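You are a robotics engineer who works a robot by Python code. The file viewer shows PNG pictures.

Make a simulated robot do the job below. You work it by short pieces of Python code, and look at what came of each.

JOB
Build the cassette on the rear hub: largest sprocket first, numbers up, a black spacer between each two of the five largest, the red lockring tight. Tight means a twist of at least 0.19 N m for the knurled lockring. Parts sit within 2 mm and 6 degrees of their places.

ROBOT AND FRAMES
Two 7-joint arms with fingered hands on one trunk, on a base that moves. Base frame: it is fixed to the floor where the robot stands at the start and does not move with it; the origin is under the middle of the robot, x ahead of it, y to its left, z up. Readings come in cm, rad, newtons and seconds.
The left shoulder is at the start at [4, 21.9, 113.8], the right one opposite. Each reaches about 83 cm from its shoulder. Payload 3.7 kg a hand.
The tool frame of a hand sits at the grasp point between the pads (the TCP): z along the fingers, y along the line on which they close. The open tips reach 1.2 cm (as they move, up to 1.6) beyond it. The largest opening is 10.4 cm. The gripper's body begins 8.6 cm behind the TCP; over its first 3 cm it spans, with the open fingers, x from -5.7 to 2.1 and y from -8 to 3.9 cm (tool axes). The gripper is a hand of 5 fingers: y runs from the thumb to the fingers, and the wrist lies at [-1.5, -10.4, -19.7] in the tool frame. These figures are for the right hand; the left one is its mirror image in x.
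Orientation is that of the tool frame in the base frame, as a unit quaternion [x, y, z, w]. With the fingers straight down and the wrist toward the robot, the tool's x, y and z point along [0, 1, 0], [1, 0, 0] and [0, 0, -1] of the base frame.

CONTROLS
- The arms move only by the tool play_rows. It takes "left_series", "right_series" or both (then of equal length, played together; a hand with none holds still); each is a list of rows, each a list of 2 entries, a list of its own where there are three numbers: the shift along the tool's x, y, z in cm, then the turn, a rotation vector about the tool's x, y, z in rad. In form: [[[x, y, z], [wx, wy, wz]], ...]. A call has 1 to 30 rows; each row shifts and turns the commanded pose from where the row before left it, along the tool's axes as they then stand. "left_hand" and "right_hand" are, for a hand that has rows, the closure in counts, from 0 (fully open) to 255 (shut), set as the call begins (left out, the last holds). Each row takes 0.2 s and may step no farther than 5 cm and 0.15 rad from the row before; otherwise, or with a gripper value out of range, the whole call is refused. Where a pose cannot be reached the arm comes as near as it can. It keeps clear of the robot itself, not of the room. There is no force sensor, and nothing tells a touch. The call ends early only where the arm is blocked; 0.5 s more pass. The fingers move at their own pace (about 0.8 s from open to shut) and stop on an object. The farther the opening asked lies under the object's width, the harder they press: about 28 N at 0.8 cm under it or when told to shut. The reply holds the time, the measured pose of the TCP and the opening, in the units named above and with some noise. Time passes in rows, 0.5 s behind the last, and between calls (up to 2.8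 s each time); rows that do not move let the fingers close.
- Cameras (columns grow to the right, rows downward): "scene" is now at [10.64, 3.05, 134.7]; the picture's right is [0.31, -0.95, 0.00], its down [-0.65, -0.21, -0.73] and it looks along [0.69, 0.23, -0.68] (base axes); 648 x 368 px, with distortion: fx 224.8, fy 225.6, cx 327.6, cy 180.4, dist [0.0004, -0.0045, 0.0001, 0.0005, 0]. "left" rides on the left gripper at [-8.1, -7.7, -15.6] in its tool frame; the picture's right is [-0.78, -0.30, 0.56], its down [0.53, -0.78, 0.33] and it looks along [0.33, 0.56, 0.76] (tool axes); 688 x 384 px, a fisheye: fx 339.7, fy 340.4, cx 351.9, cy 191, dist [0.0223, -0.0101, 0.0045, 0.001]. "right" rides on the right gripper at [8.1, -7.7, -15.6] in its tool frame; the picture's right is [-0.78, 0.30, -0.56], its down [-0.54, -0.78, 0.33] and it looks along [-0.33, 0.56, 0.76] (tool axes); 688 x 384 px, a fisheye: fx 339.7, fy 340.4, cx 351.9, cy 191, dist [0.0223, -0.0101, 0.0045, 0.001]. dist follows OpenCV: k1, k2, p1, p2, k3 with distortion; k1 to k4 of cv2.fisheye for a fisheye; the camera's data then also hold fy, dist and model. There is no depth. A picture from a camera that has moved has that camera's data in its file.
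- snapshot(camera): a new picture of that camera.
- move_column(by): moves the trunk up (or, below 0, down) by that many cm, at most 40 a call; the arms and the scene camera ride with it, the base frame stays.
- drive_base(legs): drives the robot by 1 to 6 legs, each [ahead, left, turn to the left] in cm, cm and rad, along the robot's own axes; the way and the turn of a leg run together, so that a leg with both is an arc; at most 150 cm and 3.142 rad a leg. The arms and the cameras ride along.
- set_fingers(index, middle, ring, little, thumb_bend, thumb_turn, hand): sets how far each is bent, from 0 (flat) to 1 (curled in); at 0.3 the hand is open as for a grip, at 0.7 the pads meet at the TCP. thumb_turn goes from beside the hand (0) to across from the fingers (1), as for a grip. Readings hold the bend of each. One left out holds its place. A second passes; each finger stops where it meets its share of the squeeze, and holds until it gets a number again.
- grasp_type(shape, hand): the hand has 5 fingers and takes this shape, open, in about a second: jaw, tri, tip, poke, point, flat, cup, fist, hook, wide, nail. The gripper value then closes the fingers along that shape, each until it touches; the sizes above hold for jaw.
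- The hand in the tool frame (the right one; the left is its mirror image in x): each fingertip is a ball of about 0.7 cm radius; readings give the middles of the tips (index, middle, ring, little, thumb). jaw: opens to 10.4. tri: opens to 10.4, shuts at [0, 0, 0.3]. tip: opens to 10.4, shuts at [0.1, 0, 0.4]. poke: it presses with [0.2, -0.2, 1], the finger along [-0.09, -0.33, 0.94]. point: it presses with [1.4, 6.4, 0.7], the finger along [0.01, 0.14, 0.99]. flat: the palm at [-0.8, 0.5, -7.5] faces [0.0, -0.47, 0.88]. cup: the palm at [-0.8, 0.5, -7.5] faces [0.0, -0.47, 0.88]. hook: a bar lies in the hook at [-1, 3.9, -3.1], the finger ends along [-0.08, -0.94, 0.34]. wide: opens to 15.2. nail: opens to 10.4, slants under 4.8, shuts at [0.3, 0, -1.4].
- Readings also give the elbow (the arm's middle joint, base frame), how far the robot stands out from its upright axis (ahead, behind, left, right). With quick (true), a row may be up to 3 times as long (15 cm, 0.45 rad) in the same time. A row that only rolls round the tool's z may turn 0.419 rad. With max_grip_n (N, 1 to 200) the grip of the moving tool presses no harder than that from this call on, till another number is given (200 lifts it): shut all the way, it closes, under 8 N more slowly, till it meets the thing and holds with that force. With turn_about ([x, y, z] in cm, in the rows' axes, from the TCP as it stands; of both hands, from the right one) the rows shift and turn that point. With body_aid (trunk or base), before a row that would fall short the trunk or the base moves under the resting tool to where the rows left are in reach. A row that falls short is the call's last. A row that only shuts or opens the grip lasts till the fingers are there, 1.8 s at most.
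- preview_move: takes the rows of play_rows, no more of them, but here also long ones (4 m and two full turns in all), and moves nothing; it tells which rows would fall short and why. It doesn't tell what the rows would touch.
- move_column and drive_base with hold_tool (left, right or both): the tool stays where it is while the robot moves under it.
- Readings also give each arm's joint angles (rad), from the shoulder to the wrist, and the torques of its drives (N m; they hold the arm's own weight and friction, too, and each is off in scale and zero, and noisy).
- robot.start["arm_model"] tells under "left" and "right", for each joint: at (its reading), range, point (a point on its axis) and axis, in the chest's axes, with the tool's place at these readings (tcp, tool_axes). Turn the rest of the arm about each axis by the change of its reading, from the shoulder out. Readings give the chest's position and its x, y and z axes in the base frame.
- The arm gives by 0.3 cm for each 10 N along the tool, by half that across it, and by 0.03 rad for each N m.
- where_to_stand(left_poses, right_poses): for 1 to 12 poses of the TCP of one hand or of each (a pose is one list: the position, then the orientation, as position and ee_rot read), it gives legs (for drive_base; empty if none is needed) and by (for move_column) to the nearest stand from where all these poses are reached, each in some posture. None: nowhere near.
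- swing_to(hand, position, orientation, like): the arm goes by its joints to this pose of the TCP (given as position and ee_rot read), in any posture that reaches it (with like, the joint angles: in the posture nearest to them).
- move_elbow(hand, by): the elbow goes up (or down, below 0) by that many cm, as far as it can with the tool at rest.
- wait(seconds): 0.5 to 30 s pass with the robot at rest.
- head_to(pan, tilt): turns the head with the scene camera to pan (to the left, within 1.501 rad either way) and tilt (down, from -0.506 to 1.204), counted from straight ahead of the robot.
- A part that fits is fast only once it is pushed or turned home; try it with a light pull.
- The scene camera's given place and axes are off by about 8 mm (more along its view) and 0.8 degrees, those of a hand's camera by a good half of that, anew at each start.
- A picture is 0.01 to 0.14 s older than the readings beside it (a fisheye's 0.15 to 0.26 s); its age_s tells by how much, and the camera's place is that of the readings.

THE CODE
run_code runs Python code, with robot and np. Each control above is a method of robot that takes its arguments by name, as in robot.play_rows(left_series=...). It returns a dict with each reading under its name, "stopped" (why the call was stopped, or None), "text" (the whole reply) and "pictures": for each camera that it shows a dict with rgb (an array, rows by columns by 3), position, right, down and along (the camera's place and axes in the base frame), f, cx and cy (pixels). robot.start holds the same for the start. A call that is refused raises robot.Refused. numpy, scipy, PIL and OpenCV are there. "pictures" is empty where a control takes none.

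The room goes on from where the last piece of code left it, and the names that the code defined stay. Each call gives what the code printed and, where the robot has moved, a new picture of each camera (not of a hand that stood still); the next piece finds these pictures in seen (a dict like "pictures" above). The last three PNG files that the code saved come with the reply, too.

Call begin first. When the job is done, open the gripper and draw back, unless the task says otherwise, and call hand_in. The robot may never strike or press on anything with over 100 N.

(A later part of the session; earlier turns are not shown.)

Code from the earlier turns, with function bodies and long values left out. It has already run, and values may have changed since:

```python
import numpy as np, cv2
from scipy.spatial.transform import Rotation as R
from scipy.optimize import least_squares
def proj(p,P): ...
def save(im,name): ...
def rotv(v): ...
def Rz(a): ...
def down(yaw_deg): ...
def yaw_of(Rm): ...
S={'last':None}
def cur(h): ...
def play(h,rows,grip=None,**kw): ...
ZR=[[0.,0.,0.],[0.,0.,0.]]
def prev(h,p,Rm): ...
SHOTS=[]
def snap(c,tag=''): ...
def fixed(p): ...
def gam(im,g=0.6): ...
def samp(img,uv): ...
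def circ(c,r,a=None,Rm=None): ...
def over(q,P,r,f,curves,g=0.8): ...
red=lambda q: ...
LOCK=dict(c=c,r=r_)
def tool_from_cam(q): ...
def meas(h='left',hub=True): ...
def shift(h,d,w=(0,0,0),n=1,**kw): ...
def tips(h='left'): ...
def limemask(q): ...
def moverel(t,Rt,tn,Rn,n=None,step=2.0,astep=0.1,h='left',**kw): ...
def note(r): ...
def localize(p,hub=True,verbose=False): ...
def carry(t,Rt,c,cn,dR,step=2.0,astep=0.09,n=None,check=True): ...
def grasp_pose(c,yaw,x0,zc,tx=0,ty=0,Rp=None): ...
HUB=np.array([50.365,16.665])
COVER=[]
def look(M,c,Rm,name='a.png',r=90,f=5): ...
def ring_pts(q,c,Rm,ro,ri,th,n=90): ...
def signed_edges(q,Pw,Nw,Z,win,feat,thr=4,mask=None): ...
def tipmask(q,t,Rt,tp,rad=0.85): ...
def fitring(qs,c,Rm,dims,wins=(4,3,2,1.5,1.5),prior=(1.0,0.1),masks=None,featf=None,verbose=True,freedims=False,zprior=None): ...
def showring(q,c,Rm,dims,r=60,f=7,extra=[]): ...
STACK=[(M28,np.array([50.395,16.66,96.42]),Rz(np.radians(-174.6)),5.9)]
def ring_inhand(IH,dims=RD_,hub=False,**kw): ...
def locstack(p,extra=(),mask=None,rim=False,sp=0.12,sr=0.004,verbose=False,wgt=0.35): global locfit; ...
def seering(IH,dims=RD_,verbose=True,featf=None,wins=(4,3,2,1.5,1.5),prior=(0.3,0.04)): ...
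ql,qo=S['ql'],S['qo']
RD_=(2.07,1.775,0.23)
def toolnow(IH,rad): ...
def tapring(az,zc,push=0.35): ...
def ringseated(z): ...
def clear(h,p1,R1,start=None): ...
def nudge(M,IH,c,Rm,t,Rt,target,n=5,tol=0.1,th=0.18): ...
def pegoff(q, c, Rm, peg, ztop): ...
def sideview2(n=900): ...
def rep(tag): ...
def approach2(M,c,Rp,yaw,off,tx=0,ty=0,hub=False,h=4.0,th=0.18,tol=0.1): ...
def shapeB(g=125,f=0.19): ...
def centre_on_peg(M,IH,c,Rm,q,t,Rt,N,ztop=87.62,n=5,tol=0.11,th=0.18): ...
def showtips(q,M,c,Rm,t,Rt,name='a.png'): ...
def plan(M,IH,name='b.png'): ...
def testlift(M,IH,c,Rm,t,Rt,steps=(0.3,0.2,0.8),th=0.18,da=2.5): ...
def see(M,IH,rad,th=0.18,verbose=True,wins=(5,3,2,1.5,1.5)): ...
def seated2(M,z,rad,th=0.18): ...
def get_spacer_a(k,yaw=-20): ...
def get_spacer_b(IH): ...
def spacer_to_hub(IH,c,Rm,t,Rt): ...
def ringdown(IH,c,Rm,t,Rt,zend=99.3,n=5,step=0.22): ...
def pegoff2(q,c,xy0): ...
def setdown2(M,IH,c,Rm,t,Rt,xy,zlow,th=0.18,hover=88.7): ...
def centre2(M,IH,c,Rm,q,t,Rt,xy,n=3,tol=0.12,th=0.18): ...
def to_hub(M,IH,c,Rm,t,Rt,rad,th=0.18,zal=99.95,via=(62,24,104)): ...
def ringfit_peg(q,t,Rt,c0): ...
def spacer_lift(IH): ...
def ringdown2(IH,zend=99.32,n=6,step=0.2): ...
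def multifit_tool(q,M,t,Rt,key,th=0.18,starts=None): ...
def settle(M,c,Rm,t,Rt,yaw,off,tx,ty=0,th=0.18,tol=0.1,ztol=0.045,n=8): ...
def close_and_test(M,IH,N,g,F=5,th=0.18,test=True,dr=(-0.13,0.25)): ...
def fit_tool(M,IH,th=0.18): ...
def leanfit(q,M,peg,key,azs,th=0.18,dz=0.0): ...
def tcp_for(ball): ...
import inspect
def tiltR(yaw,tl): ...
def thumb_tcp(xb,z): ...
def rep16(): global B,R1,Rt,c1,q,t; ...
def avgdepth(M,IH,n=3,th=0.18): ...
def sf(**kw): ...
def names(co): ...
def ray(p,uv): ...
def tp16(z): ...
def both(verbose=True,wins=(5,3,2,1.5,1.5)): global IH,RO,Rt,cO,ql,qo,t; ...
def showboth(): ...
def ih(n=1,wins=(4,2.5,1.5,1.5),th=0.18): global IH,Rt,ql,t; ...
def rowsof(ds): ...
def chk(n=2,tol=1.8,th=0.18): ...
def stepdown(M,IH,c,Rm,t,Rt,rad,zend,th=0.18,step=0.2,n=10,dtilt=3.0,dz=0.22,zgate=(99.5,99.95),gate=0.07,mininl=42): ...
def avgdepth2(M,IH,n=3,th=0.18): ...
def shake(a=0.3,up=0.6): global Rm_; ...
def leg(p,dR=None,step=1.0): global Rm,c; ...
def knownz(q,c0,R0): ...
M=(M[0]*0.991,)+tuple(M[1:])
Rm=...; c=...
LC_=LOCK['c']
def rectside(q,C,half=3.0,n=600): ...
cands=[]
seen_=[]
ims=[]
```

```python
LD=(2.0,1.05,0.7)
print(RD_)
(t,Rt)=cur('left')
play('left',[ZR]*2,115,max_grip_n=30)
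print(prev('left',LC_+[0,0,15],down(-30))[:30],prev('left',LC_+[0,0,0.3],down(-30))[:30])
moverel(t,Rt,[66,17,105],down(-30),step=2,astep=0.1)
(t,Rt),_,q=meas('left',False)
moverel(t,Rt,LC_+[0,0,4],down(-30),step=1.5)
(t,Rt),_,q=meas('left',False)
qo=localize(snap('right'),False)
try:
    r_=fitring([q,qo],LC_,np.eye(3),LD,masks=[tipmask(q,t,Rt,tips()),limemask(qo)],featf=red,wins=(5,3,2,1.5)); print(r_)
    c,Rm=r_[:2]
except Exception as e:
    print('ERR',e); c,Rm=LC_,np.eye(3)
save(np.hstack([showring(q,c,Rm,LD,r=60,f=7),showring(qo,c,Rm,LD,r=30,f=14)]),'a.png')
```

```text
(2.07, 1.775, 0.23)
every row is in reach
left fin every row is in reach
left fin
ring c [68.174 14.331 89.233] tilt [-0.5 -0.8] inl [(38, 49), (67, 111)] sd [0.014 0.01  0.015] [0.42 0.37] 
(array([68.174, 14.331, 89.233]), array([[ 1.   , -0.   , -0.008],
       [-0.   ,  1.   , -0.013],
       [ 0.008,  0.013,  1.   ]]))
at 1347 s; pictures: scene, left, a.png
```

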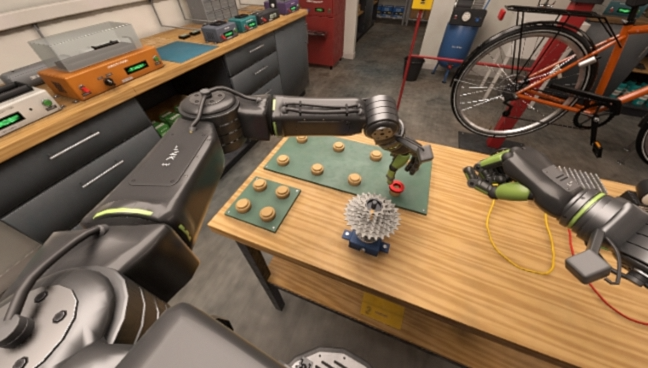

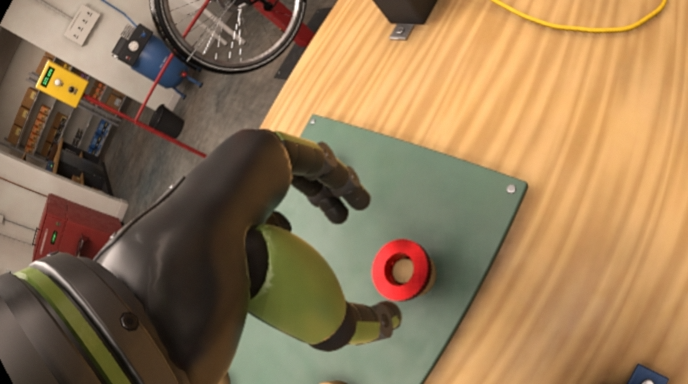

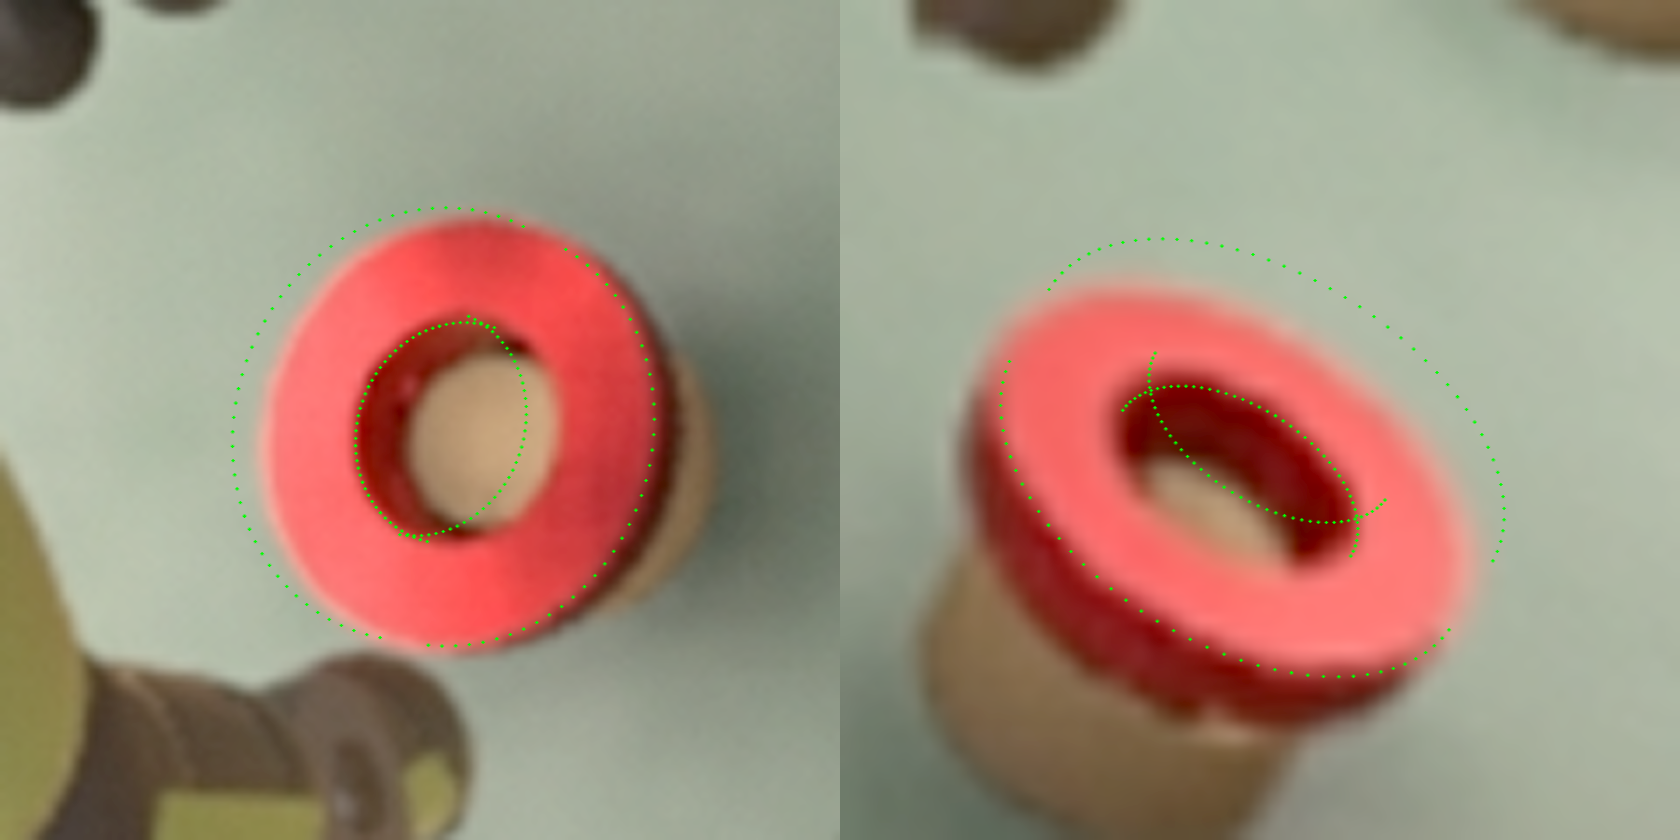

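```python
nred=lambda q:-np.clip(red(q),25,70)*2.5
c,Rm=fitring([q,qo],LC_,np.eye(3),LD,masks=[tipmask(q,t,Rt,tips()),limemask(qo)],featf=nred,wins=(5,3,2,1.5))
def lockedges(q,c,Rm,rads,win,mask=None):
    img=cv2.GaussianBlur(q['rgb'].astype(np.float32),(0,0),0.5); rd=red(q); out=[]
    for r_,sg,n in ((rads[0],1,96),(rads[1],-1,48)):
        a=np.arange(n)*2*np.pi/n; u=np.c_[np.cos(a),np.sin(a),0*a]; Pl=u*r_; P=c+Pl@Rm.T
        p0=proj(q,P); tg=proj(q,c+(np.c_[np.cos(a+.01),np.sin(a+.01),0*a]*r_)@Rm.T)-p0; n2=np.c_[tg[:,1],-tg[:,0]]; n2/=np.linalg.norm(n2,axis=1)[:,None]
        o=proj(q,P+0.05*sg*u@Rm.T)-p0; n2*=np.sign((n2*o).sum(1))[:,None]
        s=np.arange(-win-2,win+2.01,0.25); uv=p0[:,None]+s[None,:,None]*n2[:,None]
        pr_=samp(img,uv).astype(np.float32); rp=samp(rd,uv)
        g=np.linalg.norm(pr_[:,4:]-pr_[:,:-4],axis=2); sc=s[2:-2]
        drop=(pr_[:,:-4,0]-0.5*pr_[:,:-4,1])-(pr_[:,4:,0]-0.5*pr_[:,4:,1]); g=g*(drop>0)
        wgt=np.exp(-0.5*(sc/(win*0.9))**2)*(np.abs(sc)<=win); k=np.argmax(g*wgt,1); i=np.arange(n)
        for _ in range(6): k=np.clip(k+(g[i,np.minimum(k+1,len(sc)-1)]>g[i,k])-(g[i,np.maximum(k-1,0)]>g[i,k]).astype(int),4,len(sc)-5)
        W=np.stack([np.maximum(g[i,k+j]-0.5*g[i,k],0) for j in range(-4,5)],1); se=(W*np.stack([sc[k+j] for j in range(-4,5)],1)).sum(1)/(W.sum(1)+1e-6)
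        ok=(g[i,k]>10)&(np.abs(se)<win)&(rp[i,np.maximum(k-4,0)]>52)
        out_=pr_[i,np.minimum(k+9,len(s)-1)]; ok&=~((rp[i,np.minimum(k+9,len(s)-1)]<50)&(out_.max(1)<85))
        if mask is not None: ok&=samp(mask.astype(np.float32),p0[:,None])[:,0]<0.3
        out.append((u[ok],np.full(ok.sum(),0 if sg>0 else 1),(p0+se[:,None]*n2)[ok],n2[ok]))
    return [np.concatenate(x) for x in zip(*out)]
LR=[2.0,1.06]
def fitlock(qs,c,Rm,masks=None,wins=(4,2.5,1.5,1.2),prior=(0.5,0.06),freer=False,verbose=True,fixxy=None):
    c0=np.array(c,float); R0=Rm; x=np.zeros(7); masks=masks or [None]*len(qs)
    un=lambda x:(c0+x[:3],rotv(np.r_[x[3:5],0])@R0,np.array(LR)+x[5:7])
    for win in wins:
        c,Rm,rr=un(x); E=[lockedges(q_,c,Rm,rr,win,m) for q_,m in zip(qs,masks)]
        def res(x):
            c,Rm,rr=un(x); return [((e-proj(q_,c+(u*rr[k][:,None])@Rm.T))*n2).sum(1) if len(u) else np.zeros(0) for q_,(u,k,e,n2) in zip(qs,E)]
        def f(x):
            r=np.concatenate(res(x))/0.3; s=max(win/1.5,1)
            return np.r_[np.sign(r)*s*np.sqrt(np.log1p((r/s)**2)),x[:2]/(fixxy or prior[0]),x[2]/prior[0],x[3:5]/prior[1],x[5:7]/(0.2 if freer else 1e-4)]
        x=least_squares(f,x,x_scale=[1,1,1,.3,.3,1,1]).x
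    c,Rm,rr=un(x); S['inl']=[(int((np.abs(r)<0.5).sum()),len(r)) for r in res(x)]
    if verbose: print('lock',c.round(3),np.degrees(Rm[:2,2]).round(1),rr.round(3),S['inl'])
    return c,Rm
def showlock(q,c,Rm,r=60,f=7): return over(q,c,r,f,[circ(c,LR[0],np.linspace(0,2*np.pi,60),Rm),circ(c,LR[1],np.linspace(0,2*np.pi,40),Rm),circ(c-0.7*Rm[:,2],LR[0],np.linspace(0,2*np.pi,60),Rm)])
c,Rm=fitlock([q,qo],LC_,np.eye(3),freer=True)
c,Rm=fitlock([q,qo],LC_,np.eye(3))
save(np.hstack([showlock(q,c,Rm),showlock(qo,c,Rm,30,14)]),'a.png')
```

```text
ring c [68.122 14.316 88.763] tilt [0.  1.2] inl [(99, 116), (53, 98)] sd [0.007 0.006 0.011] [0.34 0.3 ] 
lock [68.151 14.327 88.634] [-0.  -0.4] [2.037 1.061] [(124, 139), (121, 142)]
lock [68.114 14.304 88.683] [-1.6 -0.3] [2.   1.06] [(122, 140), (112, 141)]
at 1347 s; pictures: a.png
```

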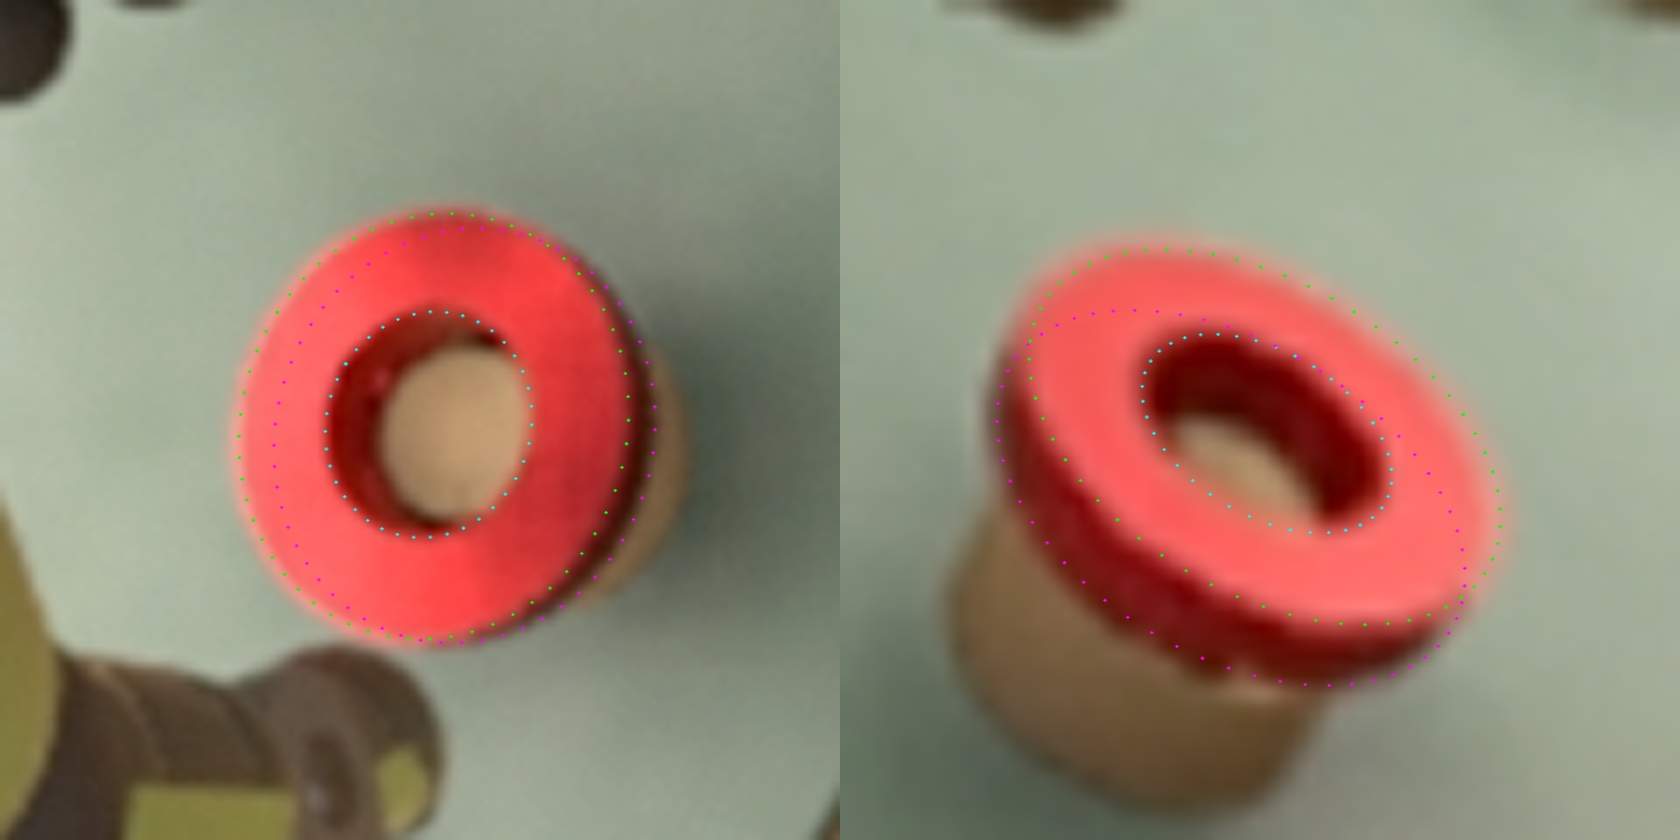

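```python
LR=[2.035,1.06]; ZTOP=88.635
def lockpeg(q,c0):
    c,Rm=fitlock([q],c0,np.eye(3),prior=(0.5,0.01),verbose=False); v=c-q['position']; return q['position']+v*(ZTOP-q['position'][2])/v[2],c[2]
c,zf=lockpeg(q,LC_); c0=c.copy(); print(c,zf)
off=np.array([0.02,-0.07,0.16]); _,Rg=grasp_pose(c,-30,0,0,0.9,0,None)
for hh in (1.8,0.8,0,0,0,0,0,0):
    tp=c-Rg@off; e=Rg.T@(tp-t)
    if hh==0 and np.linalg.norm(e[:2])<0.12 and abs(e[2])<0.07: break
    moverel(t,Rt,tp+[0,0,hh],Rg,step=0.8); (t,Rt),_,q=meas('left',False); c,zf=lockpeg(q,c0); print(hh,c.round(2),round(zf,2),(Rt.T@(c-t)).round(2),S['inl'])
IH=(Rt.T@(c-t),Rt.T@np.eye(3))
def lih(n=2,prior=(0.15,0.04)):
    global IH,t,Rt,ql
    L=[];Ns=[]
    for i in range(n):
        pl=fixed(snap('left')); t,Rt=tool_from_cam(pl); ql=pl
        c,Rm=fitlock([pl],t+Rt@IH[0],Rt@IH[1],prior=prior,verbose=False); L.append(Rt.T@(c-t)); Ns.append(Rt.T@Rm)
    IH=(np.mean(L,0),R.from_matrix(np.array(Ns)).mean().as_matrix()); c=t+Rt@IH[0]; Rm=Rt@IH[1]; P=(tips()-IH[0])@IH[1]
    print('IH',IH[0].round(2),np.degrees(IH[1][:2,2]).round(1),'px',proj(pl,c[None])[0].round(2),'z %.2f'%c[2],'below top',(-P[:,2])[[0,1,4]].round(2),'r',np.linalg.norm(P[:,:2],axis=1)[[0,1,4]].round(2),'w',S['last']['left_width'],S['inl'])
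    return c,Rm
c,Rm=lih()
if np.linalg.norm(IH[0]-off)<0.25:
    play('left',[ZR]*9,195,max_grip_n=10); c,Rm=lih(); note(robot.wait(seconds=1)); c,Rm=lih()
save(showlock(ql,c,Rm,90,5),'a.png')
```

```text
[68.162 14.321 88.635] 88.66540097916499
1.8 [68.13 14.32 88.64] 88.66 [0.14 0.03 2.21] [(134, 141)]
0.8 [68.19 14.36 88.64] 88.77 [ 0.21 -0.    0.94] [(125, 134)]
0 [68.14 14.26 88.64] 88.51 [-0.1  -0.1   0.09] [(115, 124)]
0 [68.2  14.31 88.64] 88.64 [-0.04 -0.04  0.1 ] [(112, 120)]
IH [-0.05 -0.05  0.07] [ 0.8 -0. ] px [363.85 255.71] z 88.71 below top [0.37 0.32 0.25] r [3.74 3.82 3.53] w 5.63 [(110, 123)]
IH [-0.05  0.15  0.14] [-0.   0.9] px [363.22 252.79] z 88.66 below top [0.22 0.16 0.24] r [2.49 2.42 2.63] w 3.45 [(99, 108)]
IH [-0.03  0.16  0.16] [-0.3  0.9] px [363.21 252.8 ] z 88.63 below top [0.19 0.14 0.21] r [2.48 2.41 2.64] w 3.45 [(101, 115)]
at 1353 s; pictures: scene, left, a.png
```

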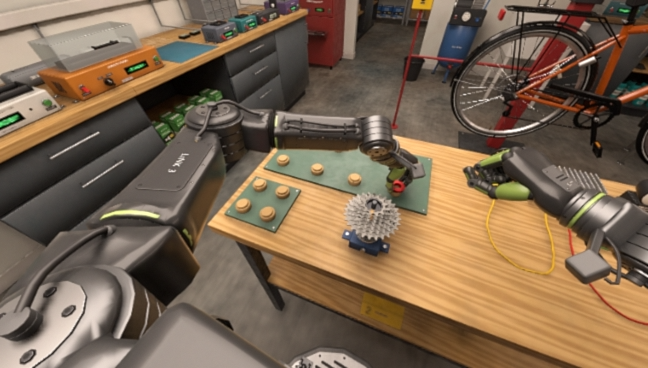

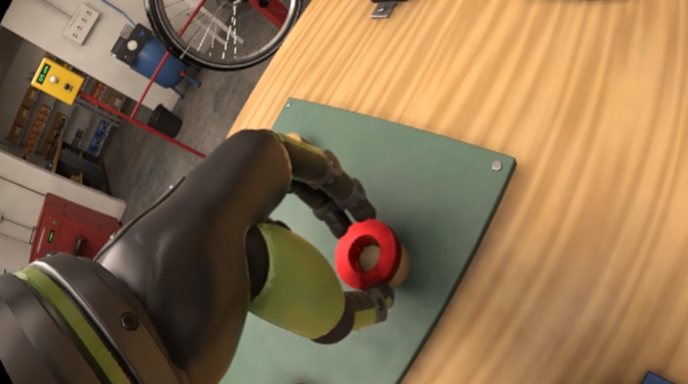

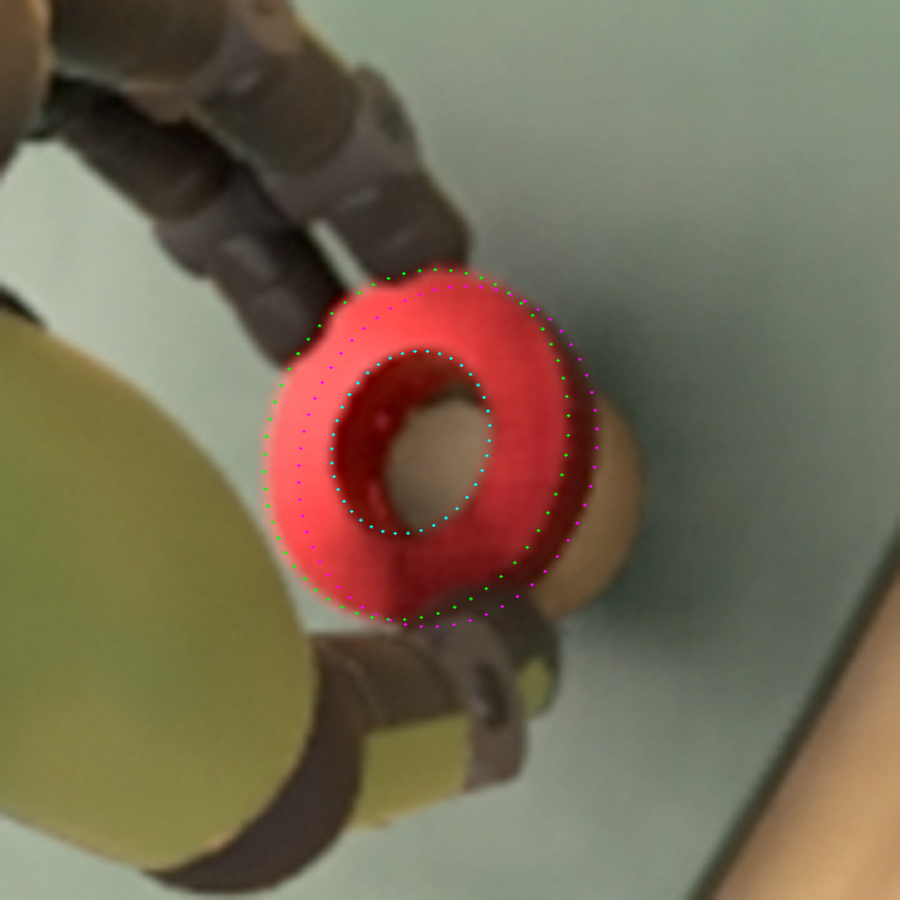

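```python
IHref=IH; px0=proj(ql,c[None])[0]; w0=S['last']['left_width']
def lchk(tol=2.0):
    c,Rm=lih(); d=np.linalg.norm(proj(ql,c[None])[0]-px0); a=np.degrees(np.linalg.norm(IH[1][:,2]-IHref[1][:,2]))
    assert d<tol and a<4 and abs(S['last']['left_width']-w0)<0.15,(d,a)
    return c,Rm
shift('left',Rt@[0,-0.17,0]+[0,0,0.25],n=2); c,Rm=lchk()
for dz in (0.3,0.55):
    shift('left',[0,0,dz],n=2); note(robot.wait(seconds=0.6)); c,Rm=lchk()
shake(); c,Rm=lchk()
note(robot.wait(seconds=3)); c,Rm=lchk()
save(showlock(ql,c,Rm,90,5),'a.png')
```

```text
IH [-0.    0.16  0.15] [-0.2  1.4] px [362.72 253.11] z 88.85 below top [0.21 0.13 0.26] r [2.4 2.4 2.6] w 3.45 [(106, 118)]
IH [-0.03  0.13  0.15] [0.1 1. ] px [363.2  253.33] z 89.23 below top [0.23 0.14 0.14] r [2.41 2.44 2.66] w 3.31 [(95, 109)]
IH [-0.02  0.14  0.18] [0.2 0.5] px [363.34 253.35] z 89.62 below top [0.23 0.13 0.09] r [2.41 2.43 2.67] w 3.31 [(95, 111)]
IH [-0.04  0.1   0.17] [-2.2 -0.7] px [363.65 253.75] z 89.80 below top [0.17 0.2  0.05] r [2.33 2.45 2.63] w 3.33 [(89, 103)]
IH [0.03 0.14 0.18] [-2.   0.9] px [362.6  253.69] z 89.80 below top [0.1  0.03 0.09] r [2.31 2.48 2.68] w 3.37 [(90, 106)]
at 1364 s; pictures: scene, left, a.png
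```

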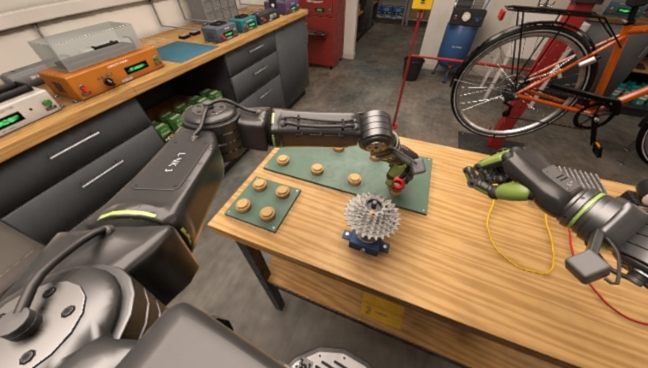

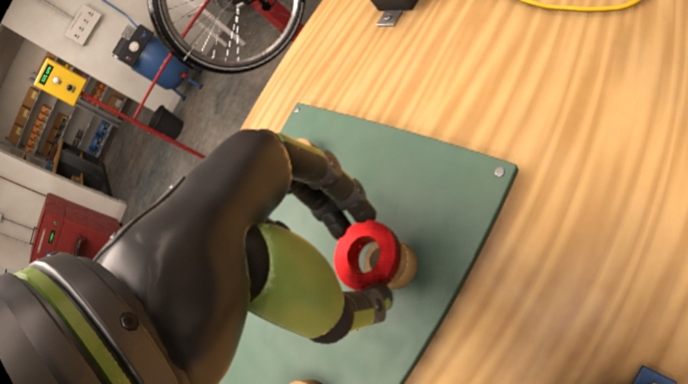

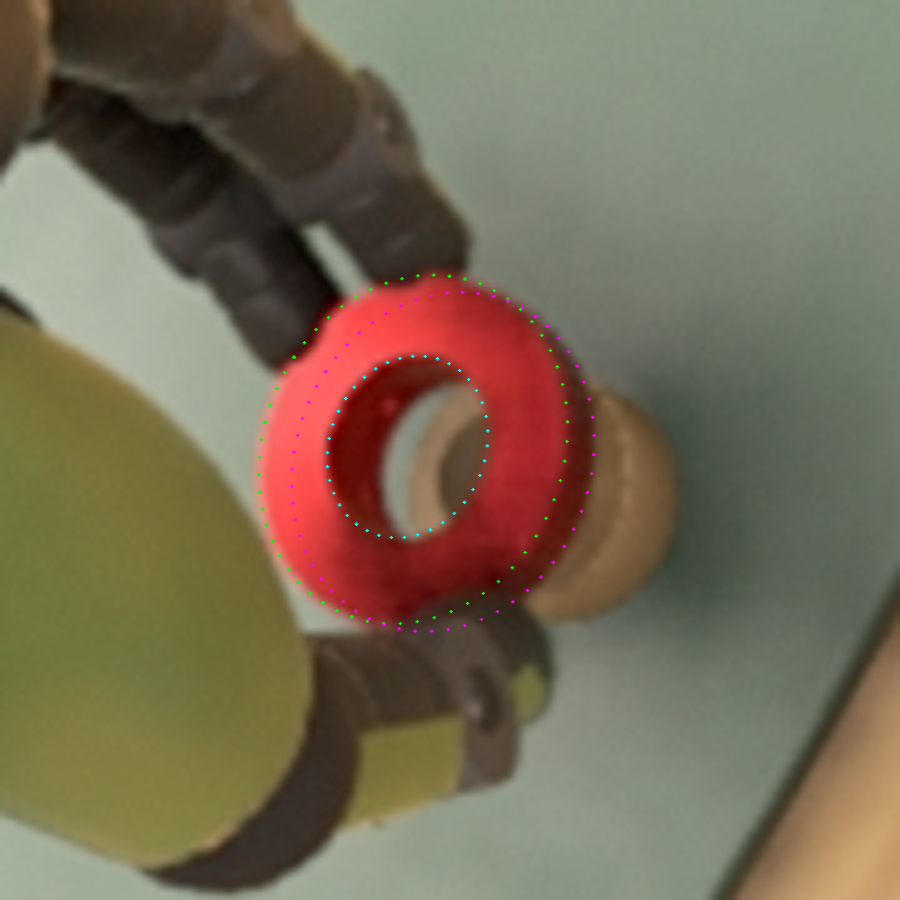

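```python
PL=np.array([68.17,14.31])
def lworld():
    global t,Rt,q
    (t,Rt),_,q=meas('left',False); c,Rm=fitlock([q],t+Rt@IH[0],Rt@IH[1],prior=(0.08,0.04),verbose=False)
    print('ring',(c[:2]-PL).round(2),'z %.2f'%c[2],np.degrees(Rm[:2,2]).round(1),'IH',(Rt.T@(c-t)).round(2),'w',S['last']['left_width'],tips()[[0,1,4]].round(2).tolist()); return c,Rm
c,Rm=lworld()
for i in range(10):
    e=PL-c[:2]; d=np.linalg.norm(e)
    if c[2]<88.78: break
    z=max(c[2]-0.3,88.68) if (d<0.13 or c[2]<89.1) else max(c[2]-0.3,89.45)
    carry(t,Rt,c,np.r_[c[:2]+e*0.85,z],np.eye(3),n=1); c,Rm=lworld()
print(c)
save(showlock(q,c,Rm,90,5),'a.png')
```

```text
ring [0.04 0.06] z 89.77 [-1.  -1.6] IH [0.03 0.14 0.17] w 3.37 [[-0.77, 2.31, 0.34], [0.95, 2.44, 0.21], [0.07, -2.54, 0.22]]
ring [-0.   -0.07] z 89.54 [-1.2 -1.5] IH [0.02 0.13 0.16] w 3.37 [[-0.77, 2.31, 0.34], [0.95, 2.44, 0.21], [0.07, -2.54, 0.22]]
ring [ 0.07 -0.08] z 89.29 [-1.3 -1.4] IH [0.03 0.14 0.17] w 3.39 [[-0.77, 2.31, 0.34], [0.95, 2.44, 0.21], [0.07, -2.54, 0.22]]
ring [-0.01 -0.01] z 88.96 [-0.9 -2.1] IH [0.01 0.14 0.17] w 3.41 [[-0.77, 2.31, 0.34], [0.95, 2.44, 0.21], [0.07, -2.54, 0.22]]
ring [-0.06  0.1 ] z 88.68 [-1.2 -2. ] IH [0.02 0.15 0.2 ] w 3.41 [[-0.77, 2.31, 0.34], [0.95, 2.44, 0.21], [0.07, -2.54, 0.22]]
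[68.108 14.412 88.678]
at 1367 s; pictures: scene, left, a.png
```

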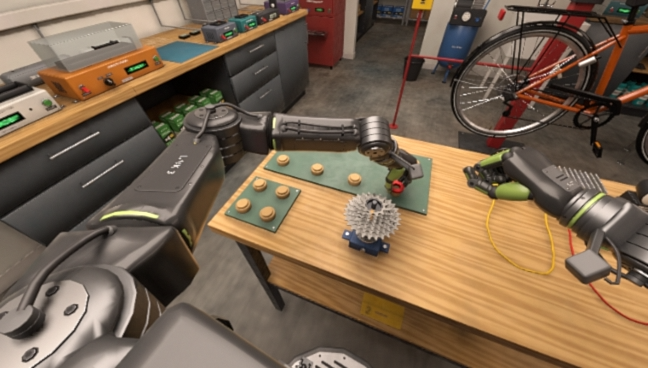

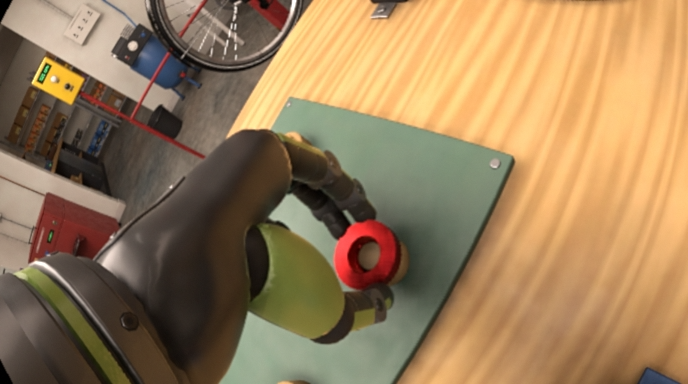

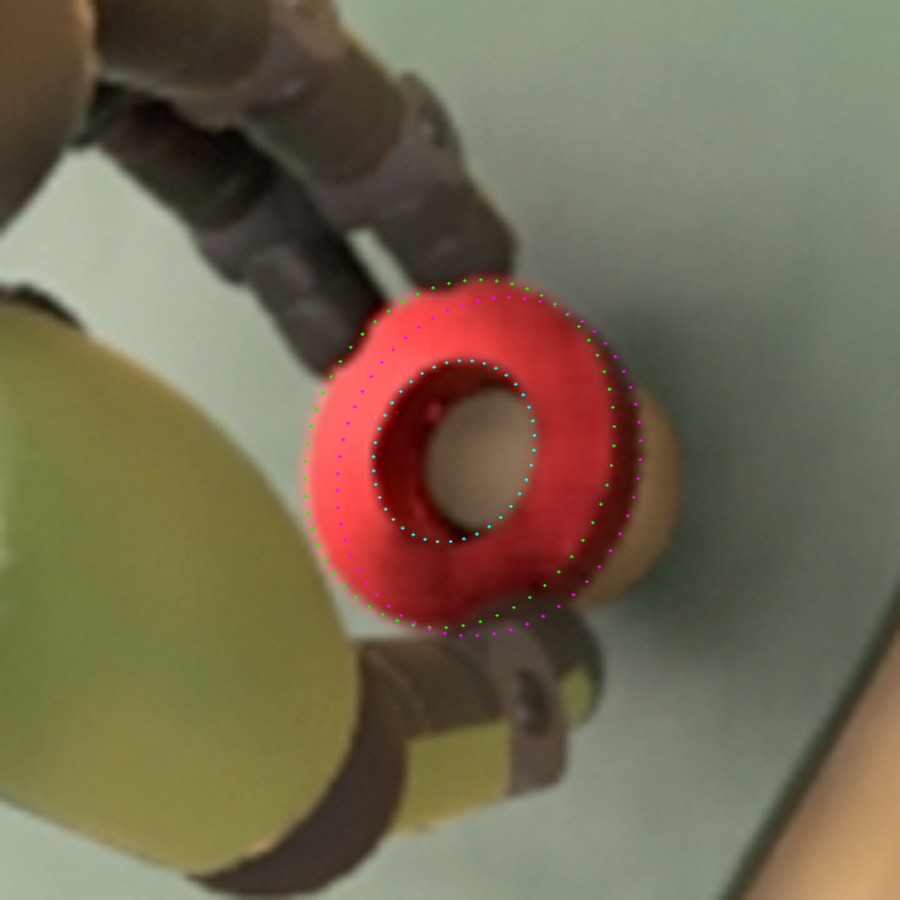

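```python
play('left',[ZR]*5,140,max_grip_n=10)
(t,Rt),_,q=meas('left',False); c,zf=lockpeg(q,np.r_[PL,ZTOP]); c0=c.copy(); print(c,zf)
off=np.array([0.02,0.05,-0.03]); _,Rg=grasp_pose(c,-30,0,0,0.8,0,None)
for i in range(6):
    tp=c-Rg@off; e=Rg.T@(tp-t)
    if np.linalg.norm(e[:2])<0.12 and abs(e[2])<0.06: break
    moverel(t,Rt,tp,Rg,step=0.8); (t,Rt),_,q=meas('left',False); c,zf=lockpeg(q,c0); print(c.round(2),round(zf,2),(Rt.T@(c-t)).round(2),S['inl'])
IH=(Rt.T@(c-t),Rt.T@np.eye(3)); c,Rm=lih()
assert np.linalg.norm(IH[0]-off)<0.22
play('left',[ZR]*10,190,max_grip_n=6); c,Rm=lih(); note(robot.wait(seconds=1)); c,Rm=lih()
IHref=IH; px0=proj(ql,c[None])[0]; w0=S['last']['left_width']
c,Rm=lworld()
shift('left',np.r_[(PL-c[:2])*0.8,0.25],n=2); c,Rm=lchk()
for dz in (0.3,0.55):
    shift('left',[0,0,dz],n=2); note(robot.wait(seconds=0.6)); c,Rm=lchk()
shake(); c,Rm=lchk()
note(robot.wait(seconds=4)); c,Rm=lchk()
save(showlock(ql,c,Rm,90,5),'a.png')
```

```text
[68.059 14.432 88.635] 88.72042737158891
[68.02 14.23 88.64] 88.43 [-0.07 -0.07 -0.17] [(106, 121)]
[68.05 14.48 88.64] 88.8 [0.09 0.11 0.06] [(104, 120)]
[68.06 14.39 88.64] 88.7 [0.1  0.09 0.08] [(108, 119)]
[68.01 14.31 88.64] 88.55 [-0.05 -0.01 -0.18] [(106, 120)]
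[68.02 14.37 88.64] 88.63 [-0.    0.03 -0.21] [(93, 113)]
[68.07 14.39 88.64] 88.7 [0.11 0.16 0.07] [(105, 115)]
IH [0.09 0.14 0.02] [ 0.4 -0.5] px [360.43 253.76] z 88.68 below top [0.42 0.21 0.24] r [3.13 2.95 3.32] w 4.72 [(109, 124)]
IH [0.03 0.15 0.08] [-1.  -0.4] px [361.64 253.17] z 88.66 below top [0.3  0.26 0.19] r [2.43 2.5  2.64] w 3.59 [(112, 129)]
IH [0.03 0.16 0.08] [-1.2 -0.3] px [361.64 253.18] z 88.65 below top [0.29 0.25 0.18] r [2.43 2.5  2.64] w 3.59 [(105, 124)]
ring [-0.11  0.06] z 88.63 [-1.5 -0.7] IH [0.04 0.16 0.09] w 3.59 [[-0.81, 2.44, 0.38], [0.9, 2.5, 0.31], [0.02, -2.48, 0.28]]
IH [0.04 0.16 0.1 ] [-1.2 -0.5] px [361.66 253.15] z 88.78 below top [0.29 0.25 0.16] r [2.43 2.49 2.65] w 3.59 [(108, 123)]
IH [0.03 0.16 0.09] [-1.1 -0.2] px [361.64 253.08] z 89.27 below top [0.28 0.25 0.19] r [2.43 2.49 2.64] w 3.59 [(104, 120)]
IH [0.03 0.17 0.1 ] [-0.9 -0.2] px [361.64 253.05] z 89.73 below top [0.28 0.24 0.18] r [2.42 2.48 2.65] w 3.59 [(99, 115)]
IH [0.   0.18 0.03] [1.2 1.4] px [361.37 252.45] z 89.85 below top [0.32 0.29 0.22] r [2.41 2.56 2.58] w 3.59 [(113, 128)]
IH [0.02 0.17 0.11] [ 0.7 -0.3] px [361.97 253.08] z 89.74 below top [0.29 0.3  0.19] r [2.46 2.55 2.7 ] w 3.37 [(101, 120)]
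Traceback (most recent call last):
  File "code267", line 17, in <module>
    note(robot.wait(seconds=4)); c,Rm=lchk()
                                      ~~~~^^
  File "code265", line 4, in lchk
    assert d<tol and a<4 and abs(S['last']['left_width']-w0)<0.15,(d,a)
           ^^^^^^^^^^^^^^^^^^^^^^^^^^^^^^^^^^^^^^^^^^^^^^^^^^^^^^
AssertionError: (np.float64(0.33736544341791397), np.float64(1.8244224138528913))
at 1387 s; pictures: scene, left
```

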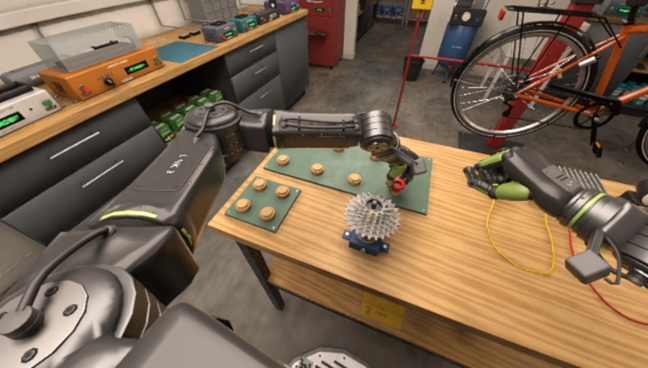

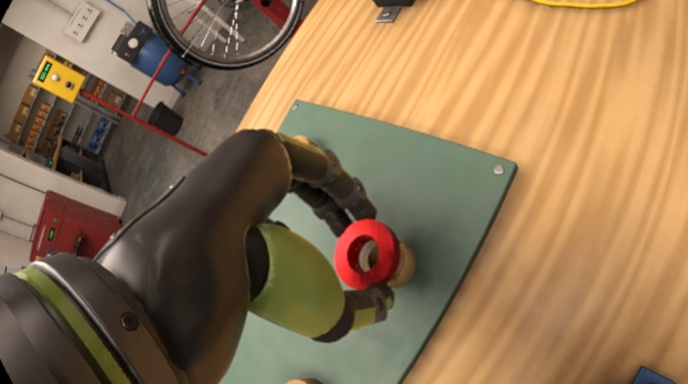

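```python
for i in range(3):
    note(robot.wait(seconds=3)); c,Rm=lih(3); print(tips()[[0,1,4]].round(2).tolist(),S['last']['left_bend'])
shake(); c,Rm=lih(3); print(tips()[[0,1,4]].round(2).tolist())
save(showlock(ql,c,Rm,90,5),'a.png')
```

```text
IH [-0.03  0.19  0.1 ] [1.2 0. ] px [362.38 252.29] z 89.76 below top [0.3  0.3  0.19] r [2.42 2.55 2.69] w 3.44 [(106, 122)]
[[-0.86, 2.46, 0.38], [0.78, 2.6, 0.41], [-0.1, -2.5, 0.28]] [0.56, 0.56, 1.0, 1.0, 0.57, 1.0]
IH [-0.02  0.17  0.06] [1.2 0.1] px [362.01 252.52] z 89.79 below top [0.33 0.33 0.27] r [2.44 2.56 2.69] w 3.57 [(113, 123)]
[[-0.86, 2.46, 0.38], [0.78, 2.6, 0.41], [0.03, -2.52, 0.32]] [0.56, 0.56, 1.0, 1.0, 0.56, 1.0]
IH [-0.02  0.17  0.05] [1.1 0.3] px [362.   252.49] z 89.80 below top [0.33 0.33 0.28] r [2.44 2.56 2.69] w 3.57 [(114, 124)]
[[-0.86, 2.46, 0.38], [0.78, 2.6, 0.41], [0.03, -2.52, 0.32]] [0.56, 0.56, 1.0, 1.0, 0.56, 1.0]
IH [-0.02  0.15  0.05] [-0.9 -0.7] px [362.11 252.81] z 89.93 below top [0.34 0.19 0.24] r [2.46 2.42 2.67] w 3.66 [(95, 110)]
[[-0.86, 2.46, 0.38], [0.86, 2.41, 0.2], [0.03, -2.52, 0.32]]
at 1401 s; pictures: scene, a.png
```

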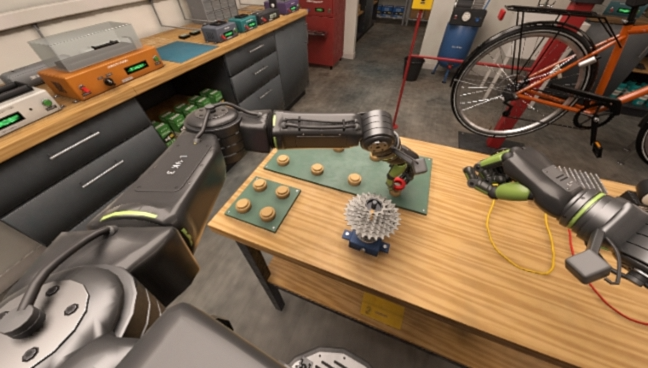

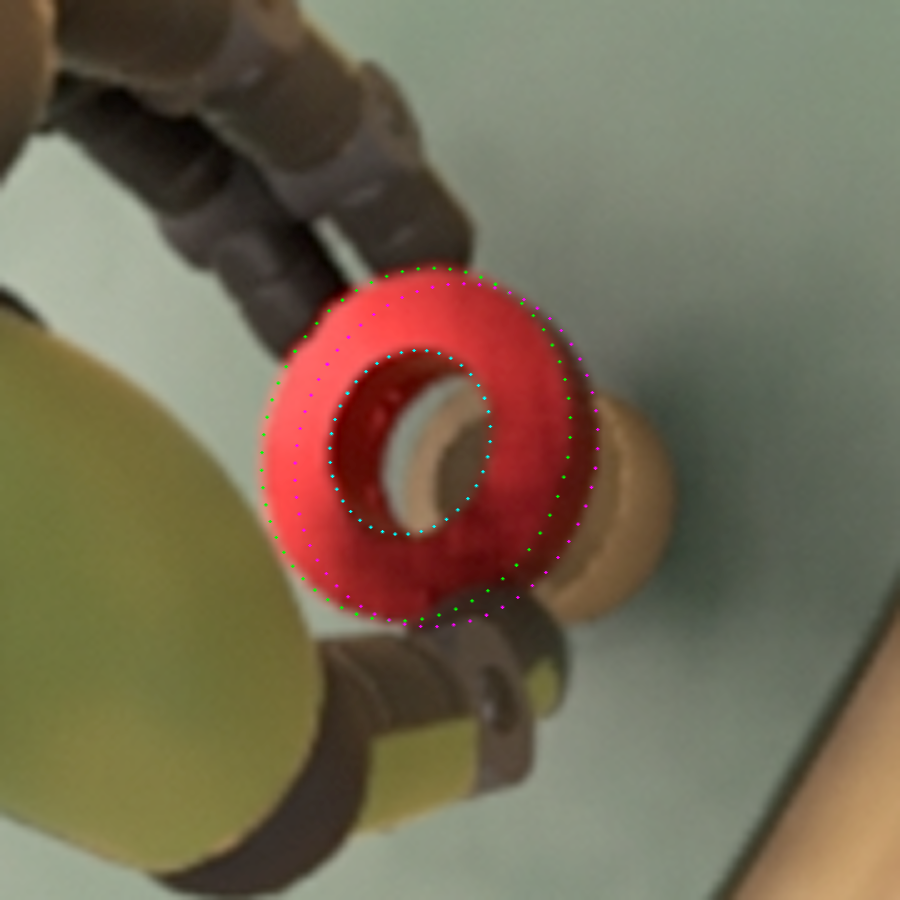

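```python
IHref=(np.array([0.0,0.16,0.07]),IH[1]); px0=np.array([361.9,252.8])
def lchk(tol=2.5):
    c,Rm=lih(); d=np.linalg.norm(proj(ql,c[None])[0]-px0); a=np.degrees(np.linalg.norm(IH[1][:,2]-IHref[1][:,2]))
    assert d<tol and a<5 and S['last']['left_width']>3.1,(d,a)
    return c,Rm
def seelock(verbose=True,wins=(4,2.5,1.5,1.2),prior=(0.3,0.05)):
    global IH,t,Rt
    pl=snap('left'); pr=snap('right')
    t,Rt=tool_from_cam(fixed(pl)); c=t+Rt@IH[0]; ex=[(c,2.15),(c-[0,0,0.7],2.15),(c-[0,0,1.2],1.6)]
    ml=tipmask(fixed(pl),t,Rt,tips()); ql=locstack(pl,ex,ml,sp=0.08,sr=0.003); t,Rt=tool_from_cam(ql)
    qo=locstack(pr,ex,mask=tipmask(fixed(pr),t,Rt,tips()))
    c,Rm=fitlock([ql,qo],t+Rt@IH[0],Rt@IH[1],masks=[None,tipmask(qo,t,Rt,tips(),0.7)],wins=wins,prior=prior,verbose=False)
    IH=(Rt.T@(c-t),Rt.T@Rm); S['ql'],S['qo']=ql,qo
    if verbose: print('off',(c[:2]-HUB).round(3),'z %.2f'%c[2],'tilt',np.degrees(Rm[:2,2]).round(1),'| IH',IH[0].round(2),np.degrees(IH[1][:2,2]).round(1),'yaw %.0f'%yaw_of(Rt),S['inl'],'w',S['last']['left_width'])
    return c,Rm
def looklock(c,Rm,name='a.png'):
    cv=[circ(c,LR[0],np.linspace(0,2*np.pi,60),Rm),circ(c,LR[1],np.linspace(0,2*np.pi,40),Rm),circ(c-0.7*Rm[:,2],LR[0],np.linspace(0,2*np.pi,60),Rm),circ(np.r_[HUB,99.45],1.455)]
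    save(np.hstack([over(S['ql'],c-[0,0,0.5],64,7,cv),over(S['qo'],c-[0,0,0.5],56,8,cv)]),name)
for p_ in ([68,14.5,93],[64,16,103.2]):
    c=t+Rt@IHref[0]; carry(t,Rt,c,np.array(p_,float),np.eye(3),step=1.0); c,Rm=lchk()
c=t+Rt@IHref[0]; carry(t,Rt,c,np.r_[HUB,103.3],Rz(np.radians(10)),step=1.0,astep=0.04)
c,Rm=seelock(); looklock(c,Rm)
im,el,d=rectside(S['qo'],c-[0,0,0.8],half=3.0,n=900); print(el,d); save(gam(im.clip(0,255).astype(np.uint8),0.7),'b.png')
```

```text
IH [-0.03  0.13  0.04] [-0.4 -1. ] px [362.29 252.94] z 92.80 below top [0.38 0.21 0.23] r [2.47 2.45 2.65] w 3.66 [(109, 122)]
IH [-0.    0.16  0.08] [0.5 0.1] px [361.98 252.79] z 103.37 below top [0.31 0.28 0.25] r [2.45 2.5  2.68] w 3.61 [(97, 125)]
off [ 0.013 -0.085] z 103.24 tilt [1.7 1. ] | IH [-0.06  0.1  -0.07] [1.8 1.7] yaw -20 [(98, 132), (55, 67)] w 3.61
20.932951764510513 24.40579668717236
at 1408 s; pictures: scene, left, a.png, b.png
```

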